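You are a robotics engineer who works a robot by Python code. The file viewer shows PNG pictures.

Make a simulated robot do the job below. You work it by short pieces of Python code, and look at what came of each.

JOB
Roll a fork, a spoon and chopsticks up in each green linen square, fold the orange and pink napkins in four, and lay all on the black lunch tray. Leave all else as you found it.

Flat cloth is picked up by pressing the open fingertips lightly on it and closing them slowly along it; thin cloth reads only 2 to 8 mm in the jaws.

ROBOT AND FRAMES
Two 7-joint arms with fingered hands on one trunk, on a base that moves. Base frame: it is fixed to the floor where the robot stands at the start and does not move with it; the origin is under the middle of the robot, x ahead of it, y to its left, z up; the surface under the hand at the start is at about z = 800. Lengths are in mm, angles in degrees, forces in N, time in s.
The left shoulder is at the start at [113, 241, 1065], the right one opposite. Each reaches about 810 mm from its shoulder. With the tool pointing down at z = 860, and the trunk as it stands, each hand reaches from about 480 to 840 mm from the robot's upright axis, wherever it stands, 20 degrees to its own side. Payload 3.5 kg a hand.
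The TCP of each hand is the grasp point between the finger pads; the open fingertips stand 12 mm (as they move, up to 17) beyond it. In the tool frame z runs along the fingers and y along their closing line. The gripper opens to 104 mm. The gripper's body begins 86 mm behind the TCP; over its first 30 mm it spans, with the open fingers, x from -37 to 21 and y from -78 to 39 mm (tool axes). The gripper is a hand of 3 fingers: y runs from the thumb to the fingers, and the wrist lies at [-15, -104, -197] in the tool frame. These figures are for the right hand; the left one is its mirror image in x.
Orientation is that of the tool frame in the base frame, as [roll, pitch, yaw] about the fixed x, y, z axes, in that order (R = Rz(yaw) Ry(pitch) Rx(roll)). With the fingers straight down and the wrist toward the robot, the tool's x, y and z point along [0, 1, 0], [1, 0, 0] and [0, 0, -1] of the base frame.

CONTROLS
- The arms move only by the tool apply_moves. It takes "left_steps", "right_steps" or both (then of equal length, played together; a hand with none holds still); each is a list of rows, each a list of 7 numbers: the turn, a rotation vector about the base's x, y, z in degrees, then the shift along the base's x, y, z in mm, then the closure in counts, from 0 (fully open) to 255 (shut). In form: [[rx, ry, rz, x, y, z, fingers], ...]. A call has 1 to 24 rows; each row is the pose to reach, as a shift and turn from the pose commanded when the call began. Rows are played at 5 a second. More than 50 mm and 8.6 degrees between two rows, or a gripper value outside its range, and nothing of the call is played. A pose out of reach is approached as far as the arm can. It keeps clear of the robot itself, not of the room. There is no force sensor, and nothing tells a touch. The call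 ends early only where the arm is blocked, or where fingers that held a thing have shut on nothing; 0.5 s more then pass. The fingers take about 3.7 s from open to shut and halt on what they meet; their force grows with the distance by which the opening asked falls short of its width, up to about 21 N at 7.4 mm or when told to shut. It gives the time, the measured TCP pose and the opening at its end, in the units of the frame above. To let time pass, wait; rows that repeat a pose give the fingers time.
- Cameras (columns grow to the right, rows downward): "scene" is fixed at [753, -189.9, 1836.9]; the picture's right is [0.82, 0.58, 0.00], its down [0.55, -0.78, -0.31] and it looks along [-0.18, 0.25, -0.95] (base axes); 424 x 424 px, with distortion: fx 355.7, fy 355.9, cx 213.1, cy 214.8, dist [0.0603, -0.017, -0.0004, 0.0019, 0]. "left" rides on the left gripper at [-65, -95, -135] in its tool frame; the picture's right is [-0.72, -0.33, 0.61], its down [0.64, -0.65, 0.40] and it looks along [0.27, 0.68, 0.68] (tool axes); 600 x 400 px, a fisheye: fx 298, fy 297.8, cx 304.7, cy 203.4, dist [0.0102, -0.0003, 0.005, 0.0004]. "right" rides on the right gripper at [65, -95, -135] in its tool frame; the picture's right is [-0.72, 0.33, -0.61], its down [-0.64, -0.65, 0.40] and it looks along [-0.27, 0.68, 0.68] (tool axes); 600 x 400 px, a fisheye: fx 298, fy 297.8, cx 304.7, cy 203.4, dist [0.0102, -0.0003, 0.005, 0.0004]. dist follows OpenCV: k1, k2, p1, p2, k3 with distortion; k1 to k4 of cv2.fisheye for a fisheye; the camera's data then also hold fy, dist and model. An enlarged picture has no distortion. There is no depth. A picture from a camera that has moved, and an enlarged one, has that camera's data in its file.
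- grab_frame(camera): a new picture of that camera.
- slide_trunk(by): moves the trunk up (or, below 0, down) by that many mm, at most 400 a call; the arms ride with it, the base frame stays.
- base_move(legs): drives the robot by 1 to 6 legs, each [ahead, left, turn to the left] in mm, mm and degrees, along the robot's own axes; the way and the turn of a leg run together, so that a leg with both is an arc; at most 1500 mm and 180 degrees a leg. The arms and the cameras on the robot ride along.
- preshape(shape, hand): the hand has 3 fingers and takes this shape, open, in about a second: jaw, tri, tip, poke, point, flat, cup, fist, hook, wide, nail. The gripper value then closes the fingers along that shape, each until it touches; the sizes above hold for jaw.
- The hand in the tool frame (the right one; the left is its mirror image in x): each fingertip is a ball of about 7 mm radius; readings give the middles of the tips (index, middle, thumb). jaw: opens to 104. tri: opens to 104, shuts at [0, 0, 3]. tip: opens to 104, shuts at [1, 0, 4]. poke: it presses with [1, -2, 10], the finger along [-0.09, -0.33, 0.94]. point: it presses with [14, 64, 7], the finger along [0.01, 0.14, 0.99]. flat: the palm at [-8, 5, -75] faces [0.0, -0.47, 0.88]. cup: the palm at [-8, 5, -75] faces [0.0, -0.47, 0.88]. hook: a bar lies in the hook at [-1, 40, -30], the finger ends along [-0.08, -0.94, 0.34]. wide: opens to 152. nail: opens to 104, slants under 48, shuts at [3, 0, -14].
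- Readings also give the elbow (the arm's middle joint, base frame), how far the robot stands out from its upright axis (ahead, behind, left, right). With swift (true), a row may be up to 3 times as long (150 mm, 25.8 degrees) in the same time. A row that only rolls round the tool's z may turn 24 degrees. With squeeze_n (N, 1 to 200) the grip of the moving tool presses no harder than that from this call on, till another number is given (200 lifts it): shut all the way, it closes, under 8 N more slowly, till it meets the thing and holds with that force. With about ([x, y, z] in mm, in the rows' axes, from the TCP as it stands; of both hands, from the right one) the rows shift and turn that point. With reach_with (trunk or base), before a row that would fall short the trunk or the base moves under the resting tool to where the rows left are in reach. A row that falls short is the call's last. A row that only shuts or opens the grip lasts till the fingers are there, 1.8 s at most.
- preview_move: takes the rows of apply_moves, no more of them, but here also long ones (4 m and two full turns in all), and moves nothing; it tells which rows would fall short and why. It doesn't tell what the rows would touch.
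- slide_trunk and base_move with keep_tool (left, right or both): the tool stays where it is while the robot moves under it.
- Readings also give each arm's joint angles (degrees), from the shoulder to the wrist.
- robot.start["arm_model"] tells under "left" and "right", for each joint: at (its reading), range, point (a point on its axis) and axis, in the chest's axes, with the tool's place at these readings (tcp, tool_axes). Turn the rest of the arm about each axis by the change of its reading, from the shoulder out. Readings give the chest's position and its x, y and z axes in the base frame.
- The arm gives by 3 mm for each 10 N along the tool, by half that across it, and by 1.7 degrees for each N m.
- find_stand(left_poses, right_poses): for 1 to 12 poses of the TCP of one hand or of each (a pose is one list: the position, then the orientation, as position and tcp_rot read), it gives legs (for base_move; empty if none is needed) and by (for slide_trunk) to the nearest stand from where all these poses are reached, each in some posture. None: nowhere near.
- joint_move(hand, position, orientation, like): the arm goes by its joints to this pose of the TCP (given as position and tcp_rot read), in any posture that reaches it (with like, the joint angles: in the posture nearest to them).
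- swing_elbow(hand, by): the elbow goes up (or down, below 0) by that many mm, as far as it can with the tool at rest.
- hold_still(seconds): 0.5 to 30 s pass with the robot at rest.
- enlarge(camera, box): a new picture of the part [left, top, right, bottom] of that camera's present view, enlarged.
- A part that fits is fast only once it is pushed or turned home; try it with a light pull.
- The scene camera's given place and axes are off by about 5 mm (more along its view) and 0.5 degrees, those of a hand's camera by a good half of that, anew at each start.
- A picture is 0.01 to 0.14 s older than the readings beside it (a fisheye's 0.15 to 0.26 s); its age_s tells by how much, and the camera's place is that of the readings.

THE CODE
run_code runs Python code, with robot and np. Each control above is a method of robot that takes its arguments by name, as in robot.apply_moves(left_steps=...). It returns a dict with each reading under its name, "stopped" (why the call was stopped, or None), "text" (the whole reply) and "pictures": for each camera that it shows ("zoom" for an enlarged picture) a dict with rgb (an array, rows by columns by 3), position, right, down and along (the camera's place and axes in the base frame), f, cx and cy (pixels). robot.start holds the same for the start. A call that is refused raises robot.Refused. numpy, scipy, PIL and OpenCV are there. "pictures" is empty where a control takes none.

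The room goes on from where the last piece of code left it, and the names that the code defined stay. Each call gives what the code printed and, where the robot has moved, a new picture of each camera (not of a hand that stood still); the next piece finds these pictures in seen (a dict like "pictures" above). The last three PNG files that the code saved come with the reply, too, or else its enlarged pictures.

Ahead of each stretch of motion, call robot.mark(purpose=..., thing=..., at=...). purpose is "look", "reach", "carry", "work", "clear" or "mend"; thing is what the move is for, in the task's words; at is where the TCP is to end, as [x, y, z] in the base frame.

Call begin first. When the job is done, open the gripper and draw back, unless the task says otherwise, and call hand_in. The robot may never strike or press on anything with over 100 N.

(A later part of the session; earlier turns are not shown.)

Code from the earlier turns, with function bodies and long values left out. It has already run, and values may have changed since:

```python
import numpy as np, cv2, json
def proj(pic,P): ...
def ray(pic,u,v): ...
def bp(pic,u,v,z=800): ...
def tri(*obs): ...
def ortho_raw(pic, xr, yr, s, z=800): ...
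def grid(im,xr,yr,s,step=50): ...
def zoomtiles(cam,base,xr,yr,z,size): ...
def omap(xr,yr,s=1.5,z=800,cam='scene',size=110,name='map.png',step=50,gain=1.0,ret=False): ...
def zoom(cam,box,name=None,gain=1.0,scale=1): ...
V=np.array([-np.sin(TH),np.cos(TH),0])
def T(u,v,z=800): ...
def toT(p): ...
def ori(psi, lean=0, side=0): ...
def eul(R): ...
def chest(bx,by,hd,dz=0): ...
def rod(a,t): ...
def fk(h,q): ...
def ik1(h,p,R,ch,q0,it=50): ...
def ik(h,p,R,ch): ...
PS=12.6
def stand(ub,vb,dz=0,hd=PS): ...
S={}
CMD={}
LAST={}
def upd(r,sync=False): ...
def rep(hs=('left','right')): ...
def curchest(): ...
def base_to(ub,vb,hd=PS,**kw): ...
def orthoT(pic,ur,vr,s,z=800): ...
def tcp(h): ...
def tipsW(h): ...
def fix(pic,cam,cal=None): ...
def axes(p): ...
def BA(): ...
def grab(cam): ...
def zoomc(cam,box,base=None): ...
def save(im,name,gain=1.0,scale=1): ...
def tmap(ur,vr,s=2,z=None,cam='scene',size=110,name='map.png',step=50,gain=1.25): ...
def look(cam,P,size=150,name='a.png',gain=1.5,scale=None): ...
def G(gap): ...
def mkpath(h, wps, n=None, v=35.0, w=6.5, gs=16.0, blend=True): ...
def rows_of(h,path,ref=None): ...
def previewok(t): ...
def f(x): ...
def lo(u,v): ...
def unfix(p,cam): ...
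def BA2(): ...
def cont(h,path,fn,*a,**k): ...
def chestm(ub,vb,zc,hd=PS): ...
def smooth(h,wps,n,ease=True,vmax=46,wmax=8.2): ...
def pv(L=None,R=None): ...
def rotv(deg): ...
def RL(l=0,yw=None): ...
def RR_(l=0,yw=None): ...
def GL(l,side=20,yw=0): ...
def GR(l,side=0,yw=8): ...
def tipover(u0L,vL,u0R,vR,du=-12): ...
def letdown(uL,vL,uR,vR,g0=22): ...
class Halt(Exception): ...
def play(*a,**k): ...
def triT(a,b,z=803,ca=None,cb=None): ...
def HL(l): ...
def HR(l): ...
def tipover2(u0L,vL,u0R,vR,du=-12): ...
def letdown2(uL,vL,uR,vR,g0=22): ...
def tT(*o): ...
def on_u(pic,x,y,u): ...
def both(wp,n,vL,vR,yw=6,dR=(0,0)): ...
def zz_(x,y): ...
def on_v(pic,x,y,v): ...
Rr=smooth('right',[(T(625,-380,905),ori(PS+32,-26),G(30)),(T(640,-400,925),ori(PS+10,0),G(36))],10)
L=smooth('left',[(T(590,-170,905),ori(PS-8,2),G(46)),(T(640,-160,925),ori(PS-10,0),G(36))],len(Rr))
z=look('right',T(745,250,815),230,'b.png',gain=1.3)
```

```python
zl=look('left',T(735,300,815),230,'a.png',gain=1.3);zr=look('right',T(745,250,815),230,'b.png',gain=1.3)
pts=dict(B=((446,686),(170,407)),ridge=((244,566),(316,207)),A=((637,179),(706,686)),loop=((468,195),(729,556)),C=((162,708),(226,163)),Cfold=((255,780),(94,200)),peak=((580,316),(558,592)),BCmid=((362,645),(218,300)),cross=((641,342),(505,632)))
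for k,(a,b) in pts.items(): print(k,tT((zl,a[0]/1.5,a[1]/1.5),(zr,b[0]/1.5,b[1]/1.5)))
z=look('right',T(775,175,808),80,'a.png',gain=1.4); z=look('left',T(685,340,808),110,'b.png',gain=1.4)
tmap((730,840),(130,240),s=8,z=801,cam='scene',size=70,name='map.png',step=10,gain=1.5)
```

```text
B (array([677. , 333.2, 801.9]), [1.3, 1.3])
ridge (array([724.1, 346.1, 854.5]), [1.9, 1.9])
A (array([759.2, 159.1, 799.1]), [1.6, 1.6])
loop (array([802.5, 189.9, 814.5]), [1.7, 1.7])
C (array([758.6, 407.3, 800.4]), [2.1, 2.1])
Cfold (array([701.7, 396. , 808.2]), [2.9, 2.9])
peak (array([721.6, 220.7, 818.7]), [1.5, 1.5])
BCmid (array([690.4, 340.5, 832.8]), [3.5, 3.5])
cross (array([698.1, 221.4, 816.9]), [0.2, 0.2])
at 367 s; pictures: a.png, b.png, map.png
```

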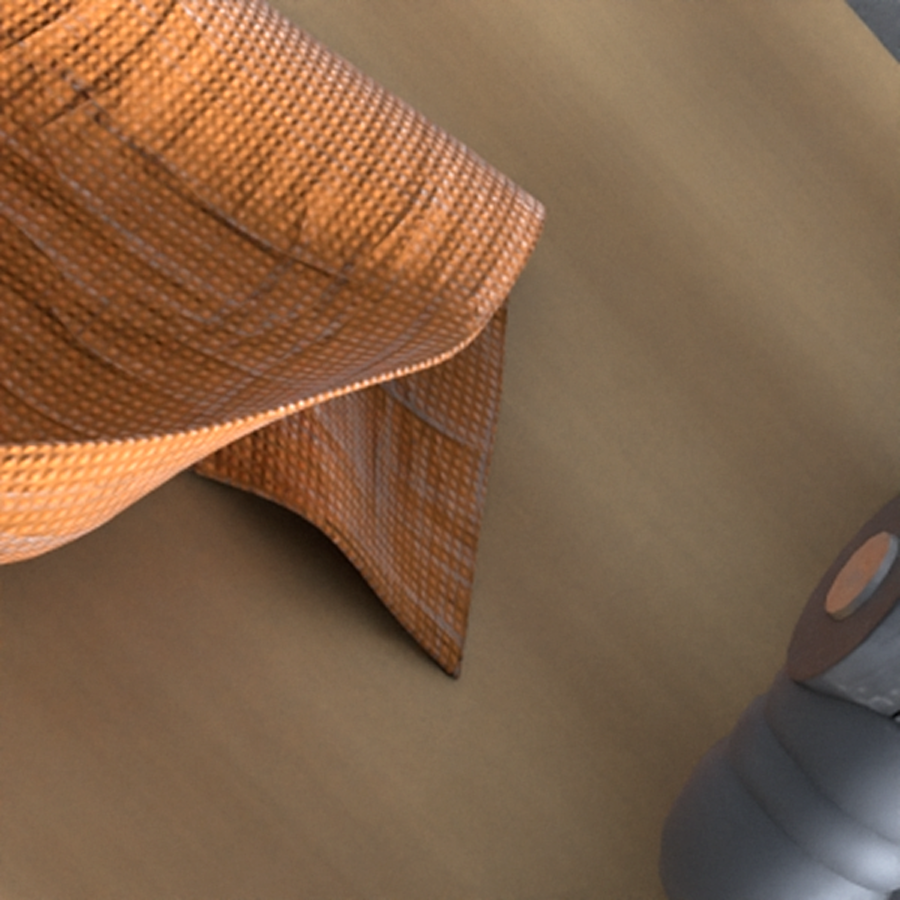

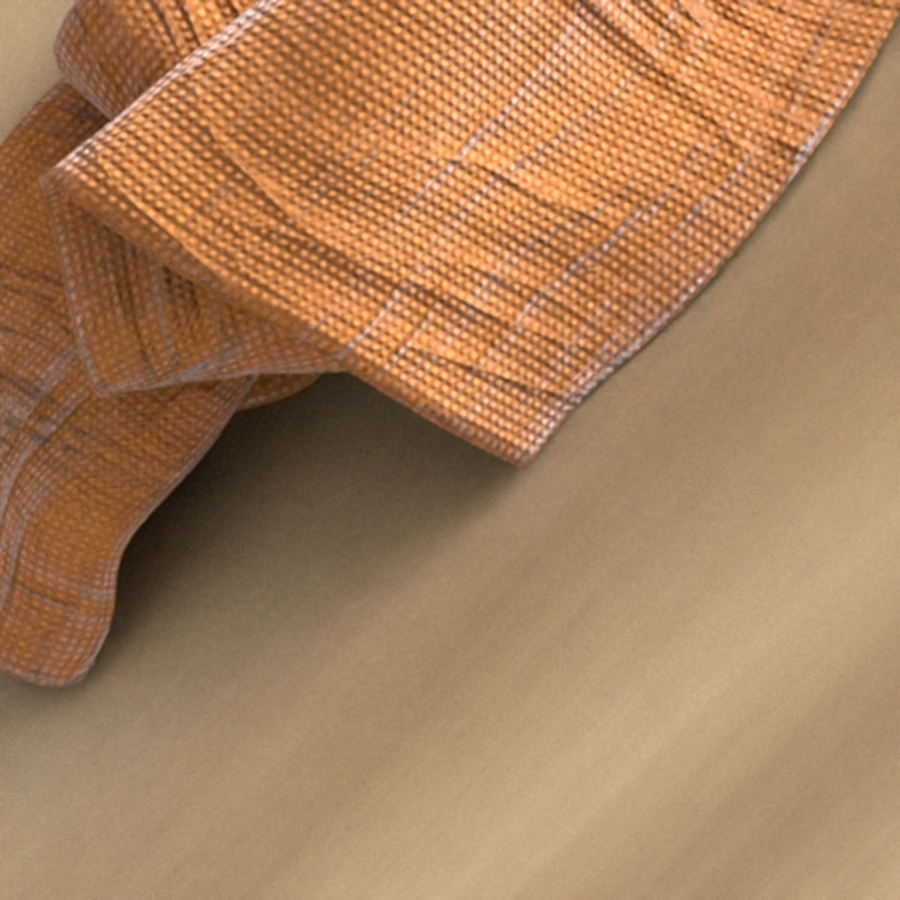

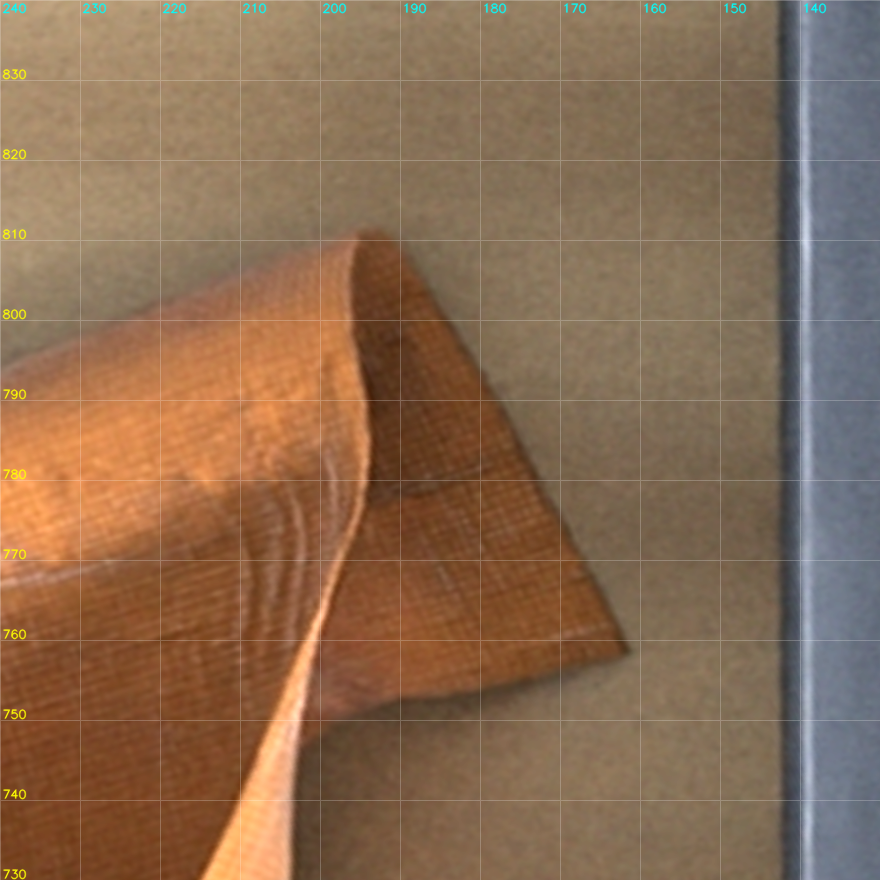

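```python
zl2=look('left',T(700,350,825),90,'a.png',gain=1.5); zr2=look('right',T(705,355,828),80,'b.png',gain=1.5)
zs2=look('scene',T(715,360,825),70,'c.png',gain=1.5)
```

```text
at 367 s; pictures: a.png, b.png, c.png
```

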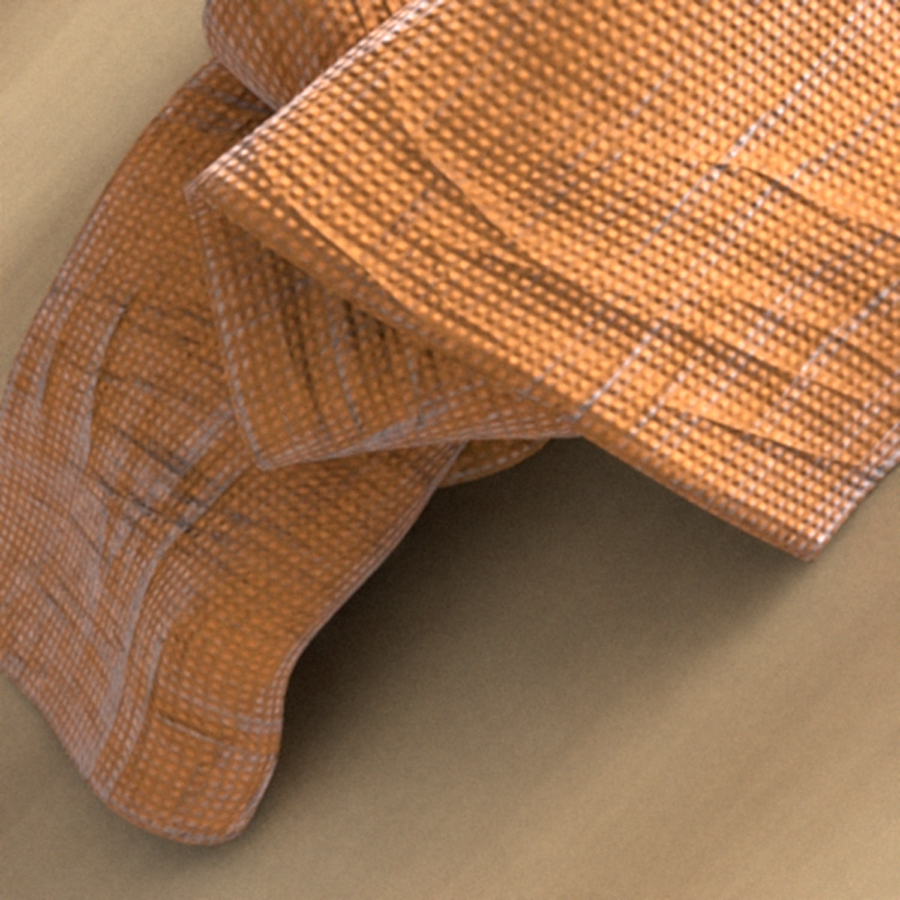

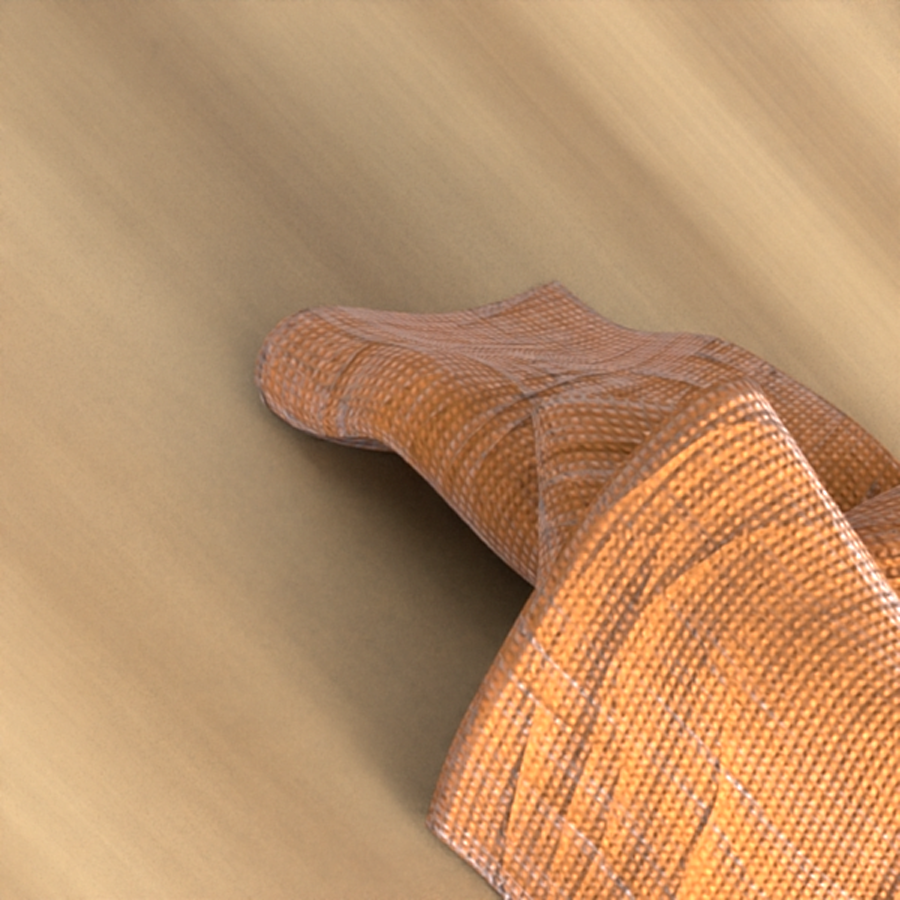

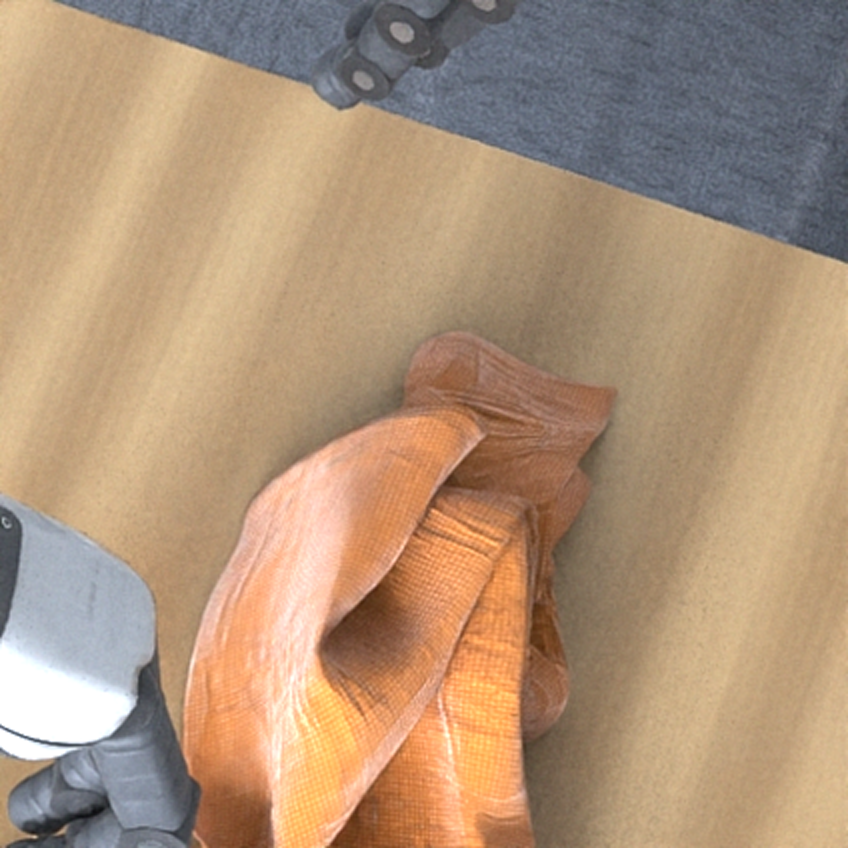

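```python
for k,(a,b) in dict(Bt=((265,467),(535,400)),ridge=((187,190),(748,382)),Bfold=((812,558),(428,822)),x1=((575,412),(530,635)),x2=((630,440),(505,668)),Cfold=((235,840),(258,385)),kink=((292,665),(395,450))).items():
    print(k,tT((zl2,a[0]/1.5,a[1]/1.5),(zr2,b[0]/1.5,b[1]/1.5)))
```

```text
Bt (array([709.2, 362.6, 836.5]), [2.5, 2.5])
ridge (array([725. , 346.9, 853.7]), [1.3, 1.3])
Bfold (array([676.7, 333.5, 801.8]), [1.6, 1.6])
x1 (array([690.7, 338.2, 828. ]), [1.3, 1.3])
x2 (array([686.3, 336.8, 824.9]), [1.6, 1.6])
Cfold (array([702.8, 396.6, 804.3]), [2.1, 2.1])
kink (array([706.6, 377.7, 812.2]), [1.6, 1.6])
at 367 s; pictures: none, as the robot has not moved
```

```python
def chk(items,ub,vb,zcs):
    for zc in zcs:
        ch=chestm(ub,vb,zc); out=[]
        for h,p,R in items:
            q,err,mg,jt=ik(h,p,R,ch)[:4]; out.append(f'{h[0]}:e{err:.0f}/m{mg:.0f}j{jt}')
        print(zc,' '.join(out))
items=[('right',T(765,179,808),ori(PS,-1)),('left',T(686,301,808),ori(PS-80,-1)),('left',T(686,301,808),ori(PS-60,-1)),
('right',T(520,200,1120),ori(PS+45,-20)),('left',T(520,440,1120),ori(PS-70,-20)),('right',T(520,200,1120),ori(PS+45,0)),('left',T(520,440,1120),ori(PS-70,0)),('right',T(700,195,812),ori(PS+45,0)),('left',T(700,440,812),ori(PS-75,0))]
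chk(items,90,247,(1270,1230,1190,1150))
```

```text
1270 r:e26/m20j2 l:e29/m5j4 l:e0/m25j4 r:e0/m10j4 l:e0/m28j4 r:e0/m24j4 l:e0/m31j4 r:e0/m28j2 l:e28/m5j4
1230 r:e0/m21j2 l:e0/m19j4 l:e0/m36j2 r:e0/m8j4 l:e0/m26j4 r:e0/m23j4 l:e0/m29j4 r:e0/m36j2 l:e0/m18j4
1190 r:e0/m30j2 l:e0/m35j2 l:e0/m42j2 r:e0/m8j4 l:e0/m25j4 r:e0/m23j4 l:e0/m29j4 r:e0/m42j2 l:e0/m45j4
1150 r:e0/m35j2 l:e0/m41j2 l:e0/m46j2 r:e0/m9j4 l:e0/m25j4 r:e0/m25j4 l:e0/m31j4 r:e0/m45j2 l:e0/m46j6
at 367 s; pictures: none, as the robot has not moved
```

```python
robot.mark(purpose='reach',thing='orange napkin',at=T(686,300,808).tolist())
upd(robot.slide_trunk(by=-80,keep_tool='both'),True); print(S['chest position'])
L=smooth('left',[(T(660,345,905),ori(PS-50,0),G(38)),(T(684,302,872),ori(PS-82,-1),G(40)),(T(686,300,850),ori(PS-86,-1),G(40))],14)
Rr=smooth('right',[(T(710,165,900),ori(PS+4,0),G(32)),(T(762,177,862),ori(PS,-1),G(30)),(T(765.5,178,842),ori(PS,-1),G(30))],len(L))
play(L,Rr)
print(np.round([toT(p) for p in tipsW('left')],1));print(np.round([toT(p) for p in tipsW('right')],1))
zl=look('left',T(686,300,815),200,'a.png',gain=1.3);zr=look('right',T(765,178,812),200,'b.png',gain=1.3)
```

```text
[83.9, 272.7, 1191.7]
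left T [686.7 299.9 850.4] err [ 0.7 -0.1  0.4] rot err 0.2 gap 38.2 g 157 tips [[-5.7, 26.8, 3.5], [11.1, 27.4, 3.5], [0.3, -27.4, 2.9]] q [74, 12, -65, 45, 93, -67, -64] elb [ 441.  523. 1077.]
right T [765.5 178.3 841.7] err [ 0.   0.3 -0.3] rot err 0.2 gap 31.0 g 181 tips [[5.7, 22.2, 3.7], [-10.9, 21.7, 3.8], [0.0, -22.3, 2.4]] q [68, 6, -59, 54, 24, -63, 46] elb [ 429.    3. 1048.]
t 372.9 stopped None
[[682.9 272.7 847.4]
 [699.7 273.4 847.4]
 [685.  327.2 847. ]]
[[787.8 184.  838.4]
 [787.3 167.4 838.2]
 [743.3 178.3 839. ]]
at 373 s; pictures: scene, right, left, a.png, b.png
```

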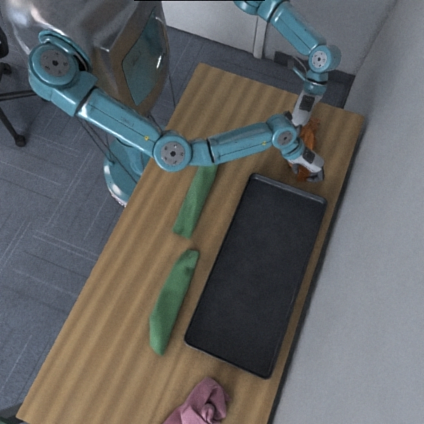

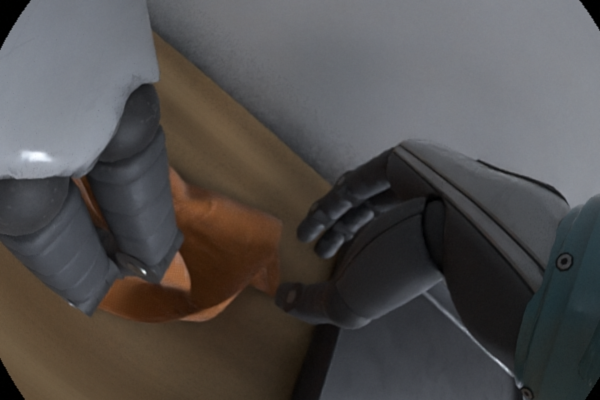

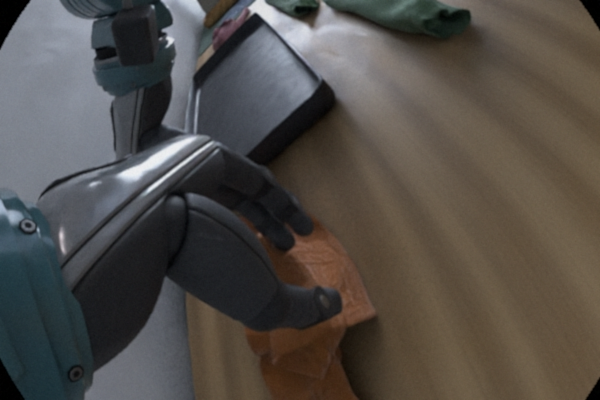

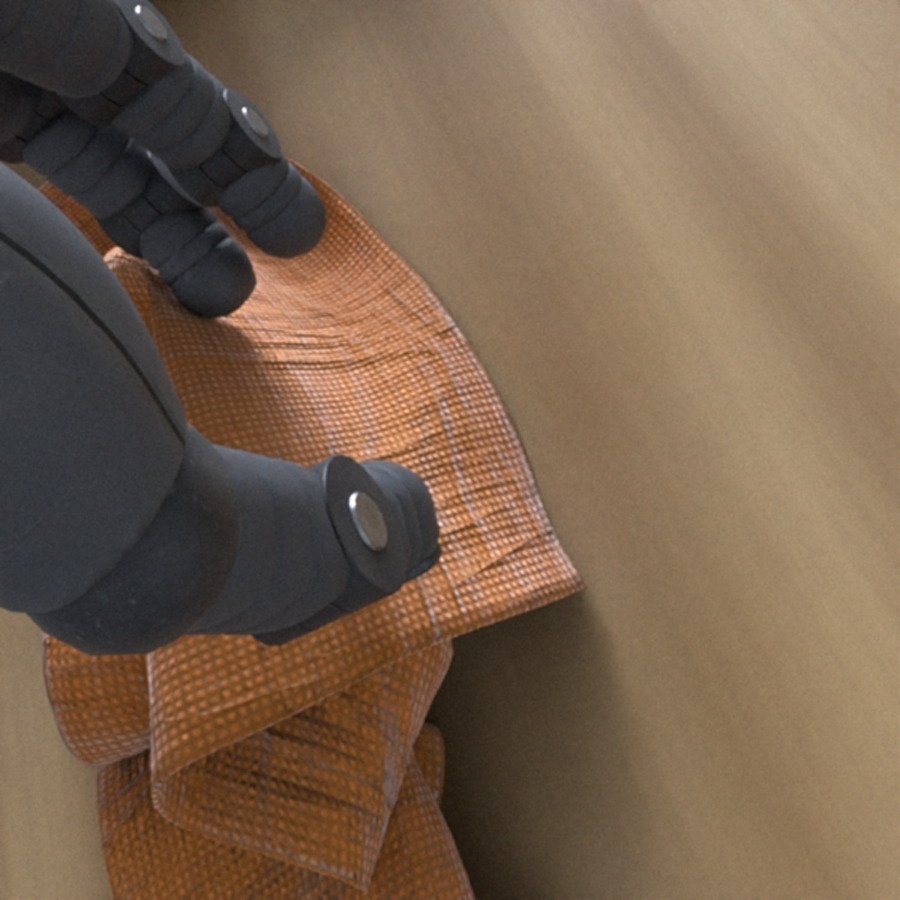

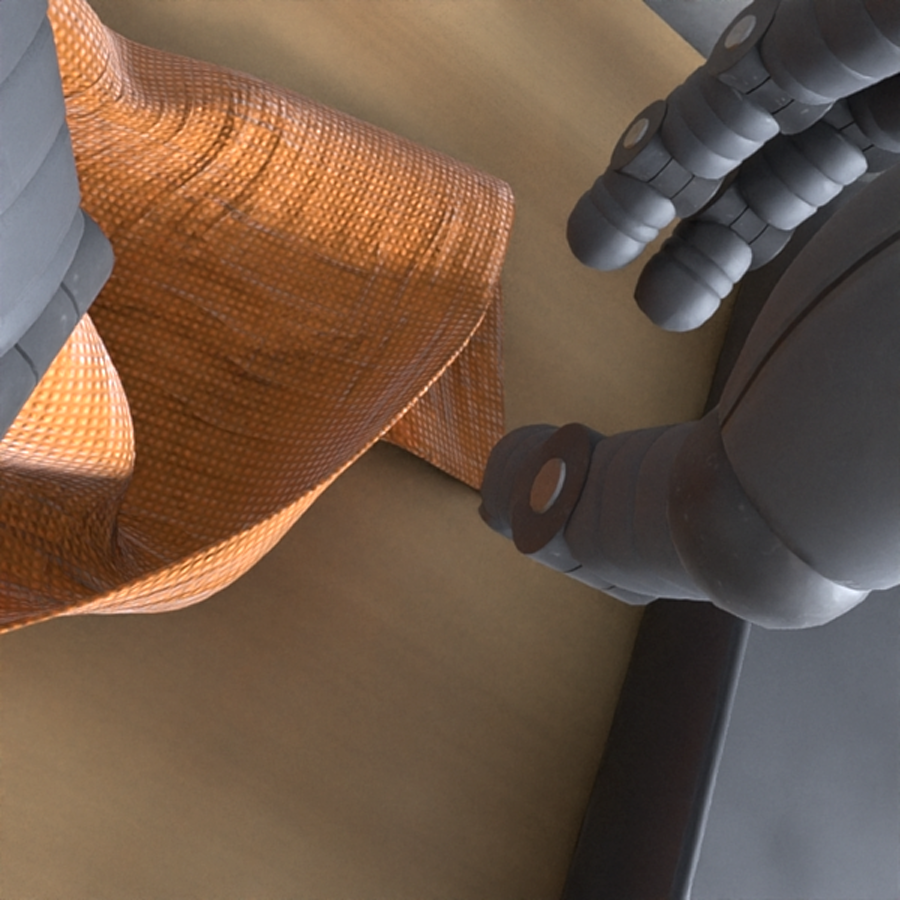

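```python
L=mkpath('left',[(T(685,300,822),None,None,3),(T(684,300,808),None,None,3)])
Rr=mkpath('right',[(T(765.5,177.5,820),None,None,3),(T(765.5,178,808),None,None,3)])
play(L,Rr)
print(np.round([toT(p) for p in tipsW('left')],1));print(np.round([toT(p) for p in tipsW('right')],1))
zl=look('left',T(686,300,810),200,'a.png',gain=1.3);zr=look('right',T(765,178,808),200,'b.png',gain=1.3)
```

```text
left T [684.9 298.6 813.4] err [ 0.9 -1.4  5.4] rot err 0.2 gap 39.2 g 157 tips [[-5.7, 26.8, 3.5], [11.1, 27.4, 3.5], [0.3, -27.4, 2.9]] q [71, 8, -64, 37, 93, -65, -71] elb [ 437.  504. 1065.]
right T [765.1 178.3 812.3] err [-0.4  0.3  4.3] rot err 0.1 gap 31.3 g 181 tips [[5.6, 23.5, 4.4], [-10.9, 21.7, 3.8], [0.0, -22.3, 2.4]] q [66, 4, -60, 48, 23, -58, 45] elb [ 425.   13. 1041.]
t 374.4 stopped None
[[681.2 271.4 810.4]
 [698.  272.  810.4]
 [683.3 325.9 810. ]]
[[788.7 183.9 808.3]
 [786.9 167.4 808.9]
 [742.9 178.3 809.5]]
at 374 s; pictures: scene, right, left, a.png, b.png
```

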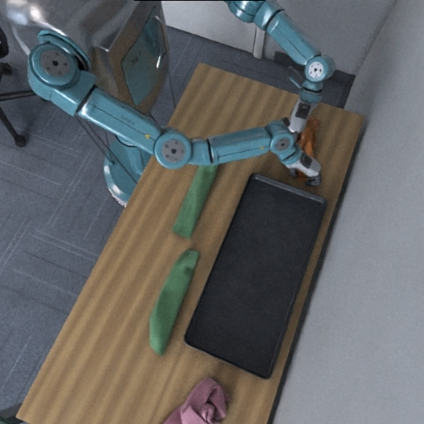

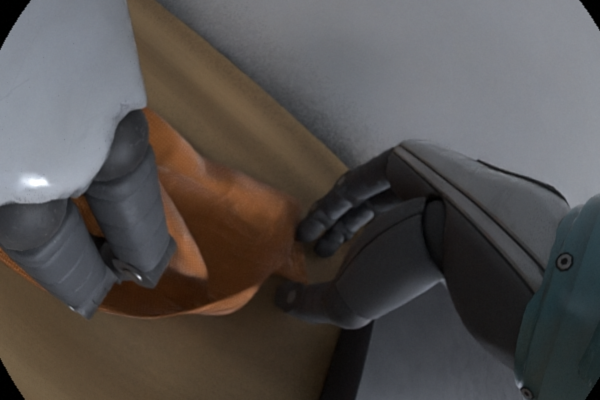

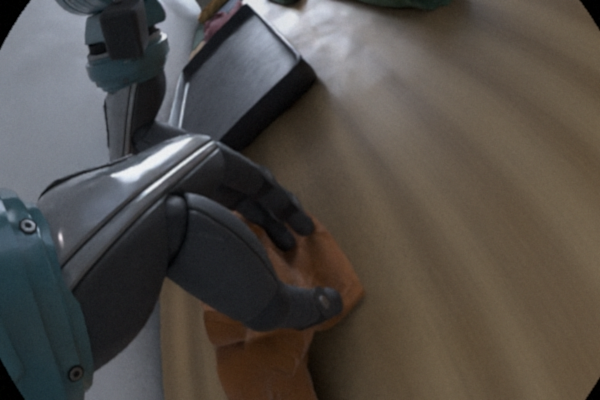

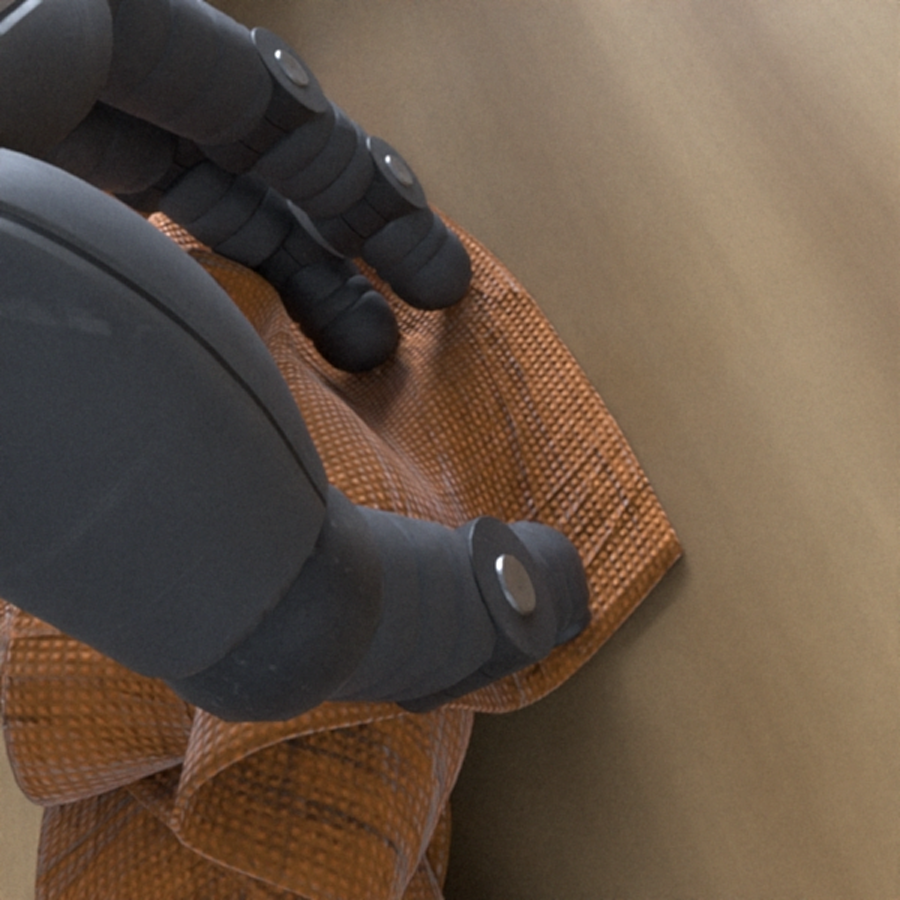

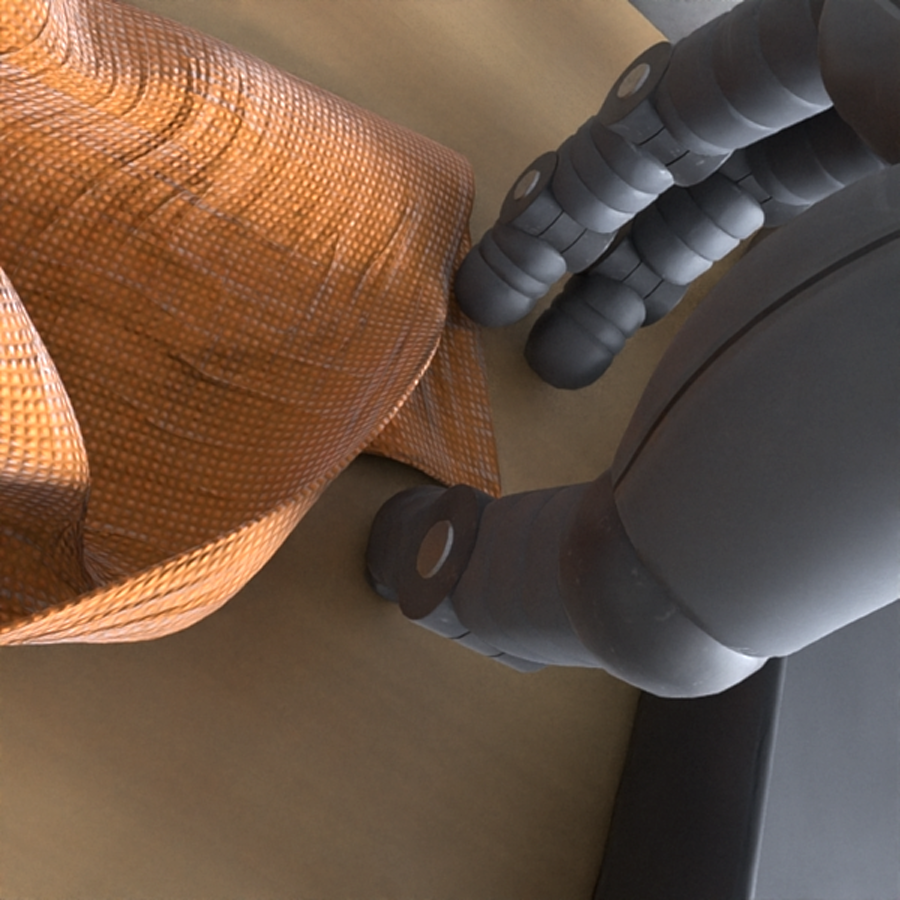

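```python
L=mkpath('left',[(T(684,300,808.5),None,255,12),(None,None,255,2)])
Rr=mkpath('right',[(T(767,179,808),None,255,12),(None,None,255,2)])
play(L,Rr,squeeze_n=18)
L=mkpath('left',[(T(684,302,835),None,None,4)])
Rr=mkpath('right',[(T(767,179,835),None,None,4)])
play(L,Rr)
zl=look('left',T(686,300,825),200,'a.png',gain=1.3);zr=look('right',T(765,178,825),200,'b.png',gain=1.3)
```

```text
left T [684.7 298.  812.2] err [ 0.7 -2.   3.7] rot err 0.4 gap 5.8 g 255 tips [[-5.5, 8.6, 3.2], [11.1, 6.8, 1.7], [-0.4, -4.3, 1.1]] q [71, 8, -64, 37, 93, -65, -71] elb [ 437.  505. 1063.]
right T [766.9 180.6 810.7] err [-0.1  1.6  2.7] rot err 0.2 gap 4.7 g 255 tips [[5.1, 6.0, 2.1], [-10.9, 6.1, 1.0], [-1.2, -1.0, -0.1]] q [66, 3, -60, 48, 23, -57, 45] elb [ 426.   16. 1041.]
t 378.5 stopped None
STOP t: 380.1
left_position: [602.3, 443.3, 835.3]
left_tcp_rot: [178.9, 0.1, 16.7]
left_finger_gap: 4.3
left_shape: jaw
left_fingertips: [[-6.0, 8.1, 4.3], [9.9, 5.8, 2.6], [-0.4, -4.3, 1.1]]
left_joint angles: [73.3, 11.8, -67.1, 44.6, 95.4, -65.5, -65.7]
left_elbow: [315.0, 607.0, 1072.0]
right_position: [709.7, 342.3, 835.0]
right_tcp_rot: [179.1, 0.0, 102.6]
right_finger_gap: 0.0
right_shape: jaw
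right_fingertips: [[6.7, 4.8, 3.5], [-11.0, 3.9, 4.5], [-1.1, -4.0, 3.1]]
right_joint angles: [68.2, 5.4, -61.3, 52.7, 25.2, -61.6, 46.3]
right_elbow: [420.0, 98.0, 1049.0]
left joints allow a turn about the tool's z of: [10.0, -120.0]
right joints allow a turn about the tool's z of: [40.0, -50.0]
trunk travel left (down, up): [-284.0, 470.0]
robot x, y, heading: [34.2, 260.9, 12.3]
stands out: [720.0, 240.0, 350.0, 320.0]
chest position: [84.4, 272.9, 1190.2]
chest axes: [[0.9665, 0.2151, -0.14
left T [684.5 301.2 835.3] err [ 0.5 -0.8  0.3] rot err 0.2 gap 4.3 g 255 tips [[-6.0, 8.1, 4.3], [9.9, 5.8, 2.6], [-0.4, -4.3, 1.1]] q [73, 12, -67, 45, 95, -66, -66] elb [ 440.  524. 1072.]
right T [767.3 179.2 835. ] err [0.3 0.2 0. ] rot err 0.1 gap 0.0 g 255 tips [[6.7, 4.8, 3.5], [-11.0, 3.9, 4.5], [-1.1, -4.0, 3.1]] q [68, 5, -61, 53, 25, -62, 46] elb [ 431.    4. 1049.]
t 380.1 stopped stopped in row 4 (right hand): the held thing left the tool; the commanded pose is now the measured one
Traceback (most recent call last):
  File "code152", line 6, in <module>
    play(L,Rr)
    ~~~~^^^^^^
  File "code73", line 6, in play
    if r is None: raise Halt('stopped')
                  ^^^^^^^^^^^^^^^^^^^^^
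Halt: stopped
at 380 s; pictures: scene, right, left
```

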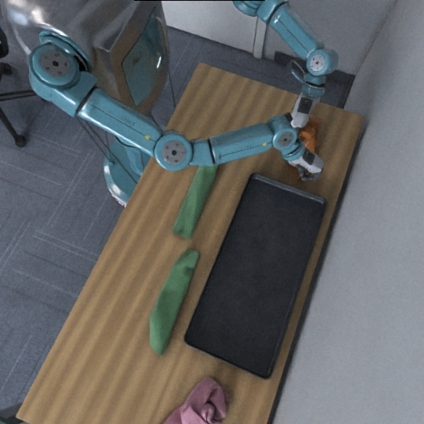

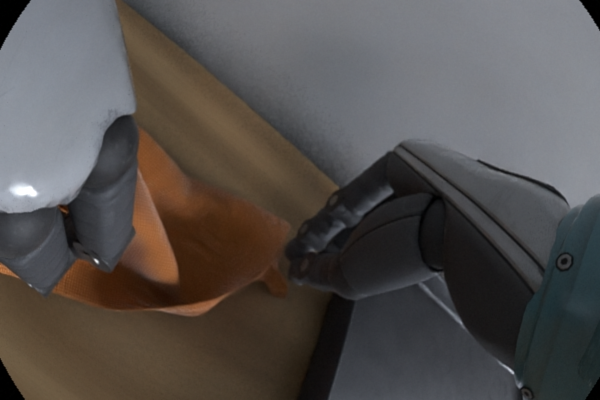

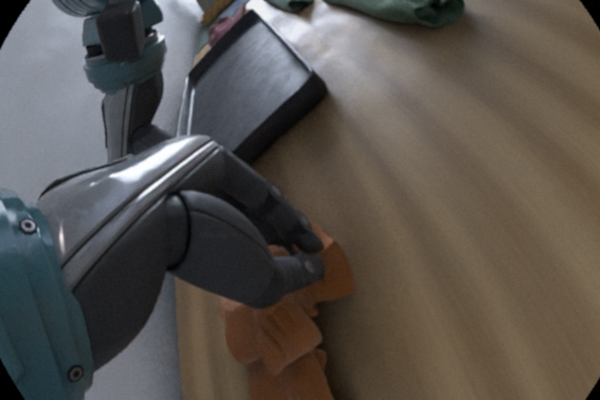

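```python
upd(dict(LAST),True); CMD['left'][2]=255; CMD['right'][2]=255
zl=look('left',T(686,300,825),200,'a.png',gain=1.3);zr=look('right',T(765,178,812),200,'b.png',gain=1.3)
```

```text
at 383 s; pictures: a.png, b.png
```

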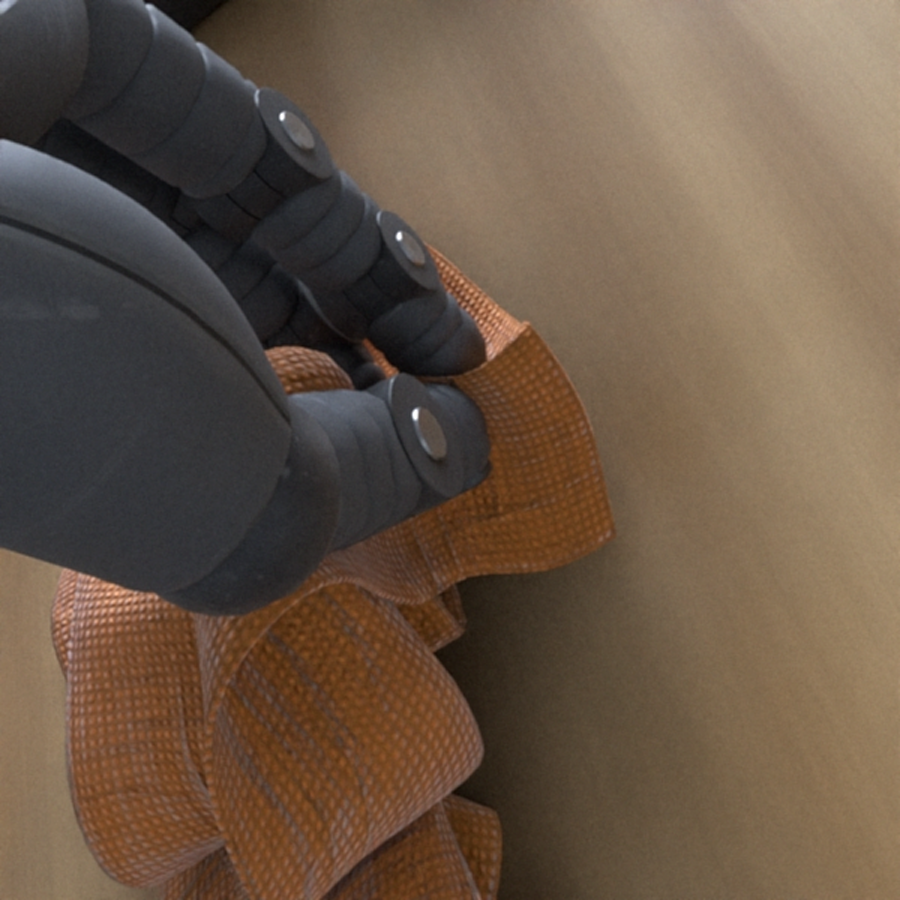

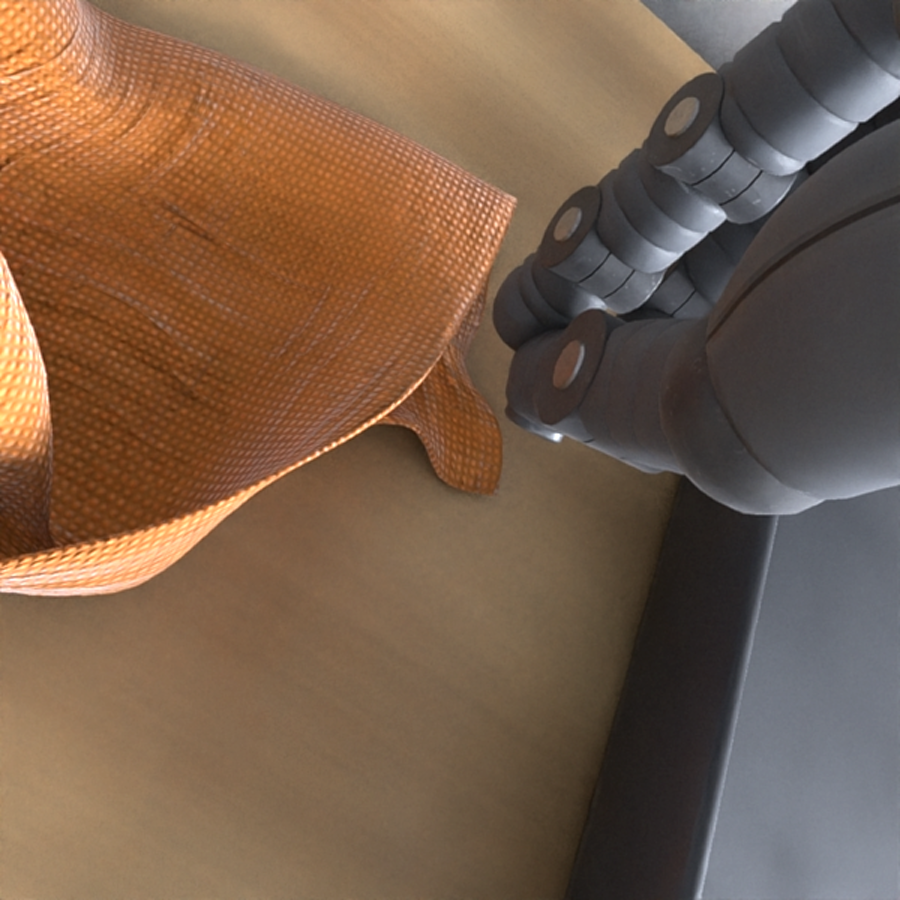

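```python
robot.mark(purpose='work',thing='orange napkin',at=T(745,340,975).tolist())
L=smooth('left',[(T(692,325,885),ori(PS-78,-1),None),(T(715,340,935),ori(PS-68,-3),None),(T(745,342,975),ori(PS-60,-5),None)],12)
Rr=smooth('right',[(T(762,165,865),ori(PS+5,-1),G(18)),(T(752,150,885),ori(PS+15,-1),G(36))],len(L))
play(L,Rr)
zr=look('right',T(760,230,840),260,'b.png',gain=1.3); zs=look('scene',T(740,280,860),110,'a.png',gain=1.3)
```

```text
left T [744.8 342.4 974.5] err [-0.2  0.4 -0.5] rot err 0.3 gap 2.9 g 255 tips [[-7.5, 6.3, 3.6], [10.5, 6.2, 1.9], [-0.4, -4.3, 1.1]] q [84, 21, -65, 57, 90, -63, -33] elb [ 447.  573. 1130.]
right T [752.1 149.8 885.4] err [ 0.1 -0.2  0.4] rot err 0.3 gap 34.6 g 167 tips [[6.3, 24.5, 4.5], [-11.0, 25.0, 3.4], [0.0, -26.2, 2.9]] q [69, 17, -58, 69, 38, -64, 29] elb [ 427.  -57. 1056.]
t 386.8 stopped None
at 387 s; pictures: scene, right, left, b.png, a.png
```

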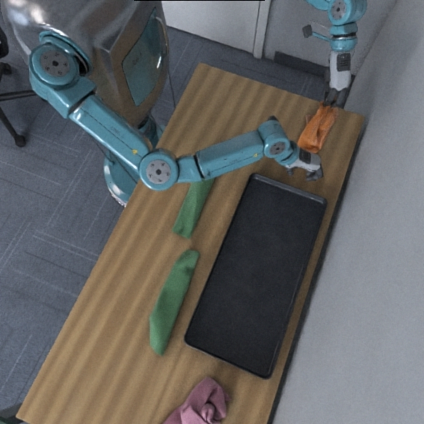

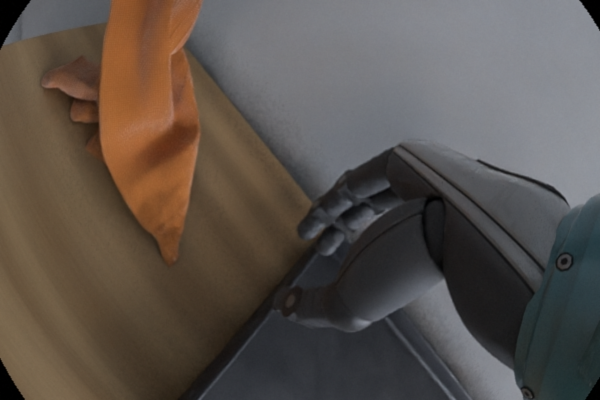

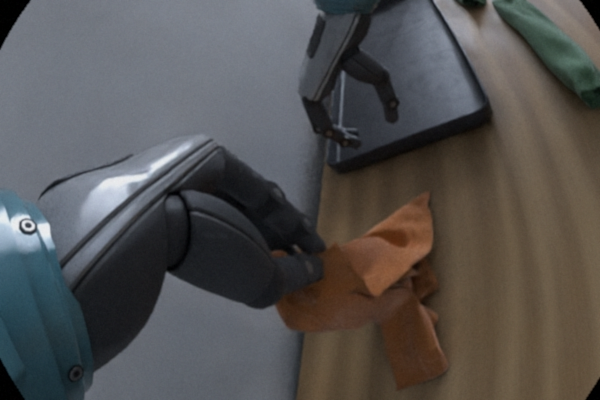

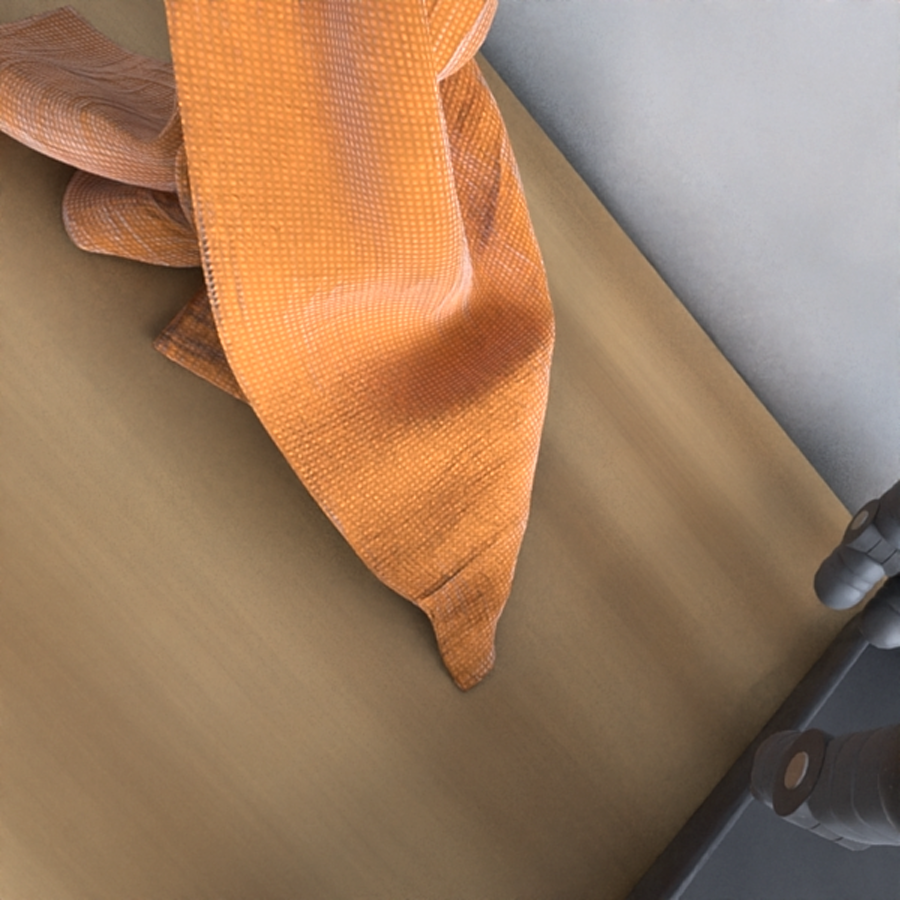

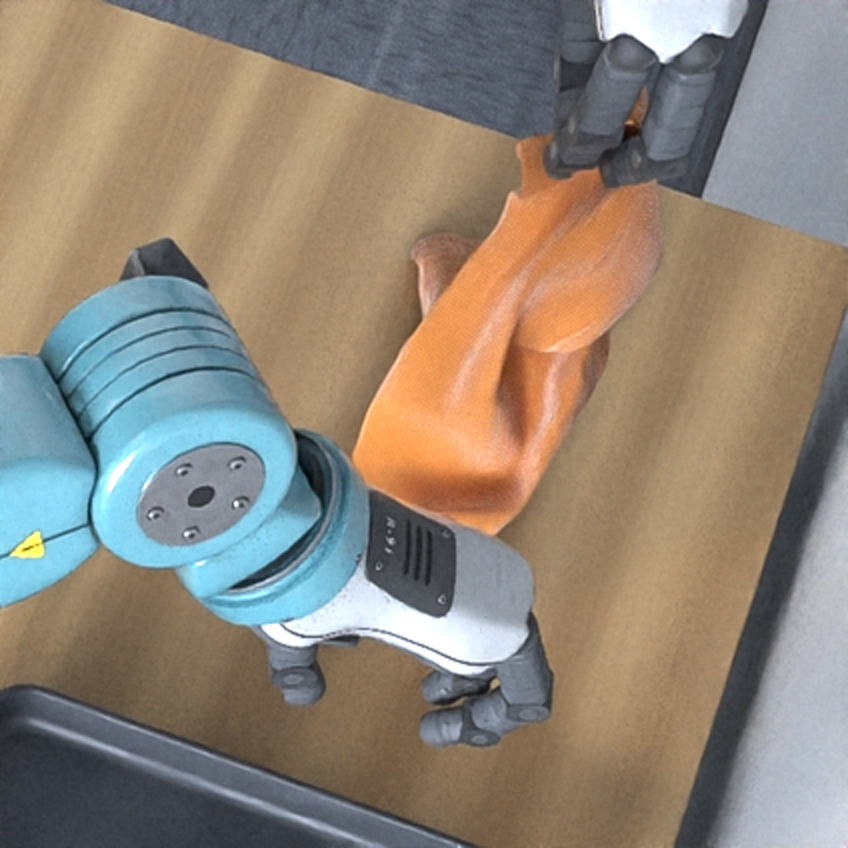

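```python
zr=look('right',T(735,235,815),150,'b.png',gain=1.3); zl=look('left',T(735,240,815),100,'a.png',gain=1.4)
tmap((680,810),(180,320),s=6,z=801,cam='right',size=160,name='map.png',step=10,gain=1.3)
```

```text
at 387 s; pictures: b.png, a.png, map.png
```

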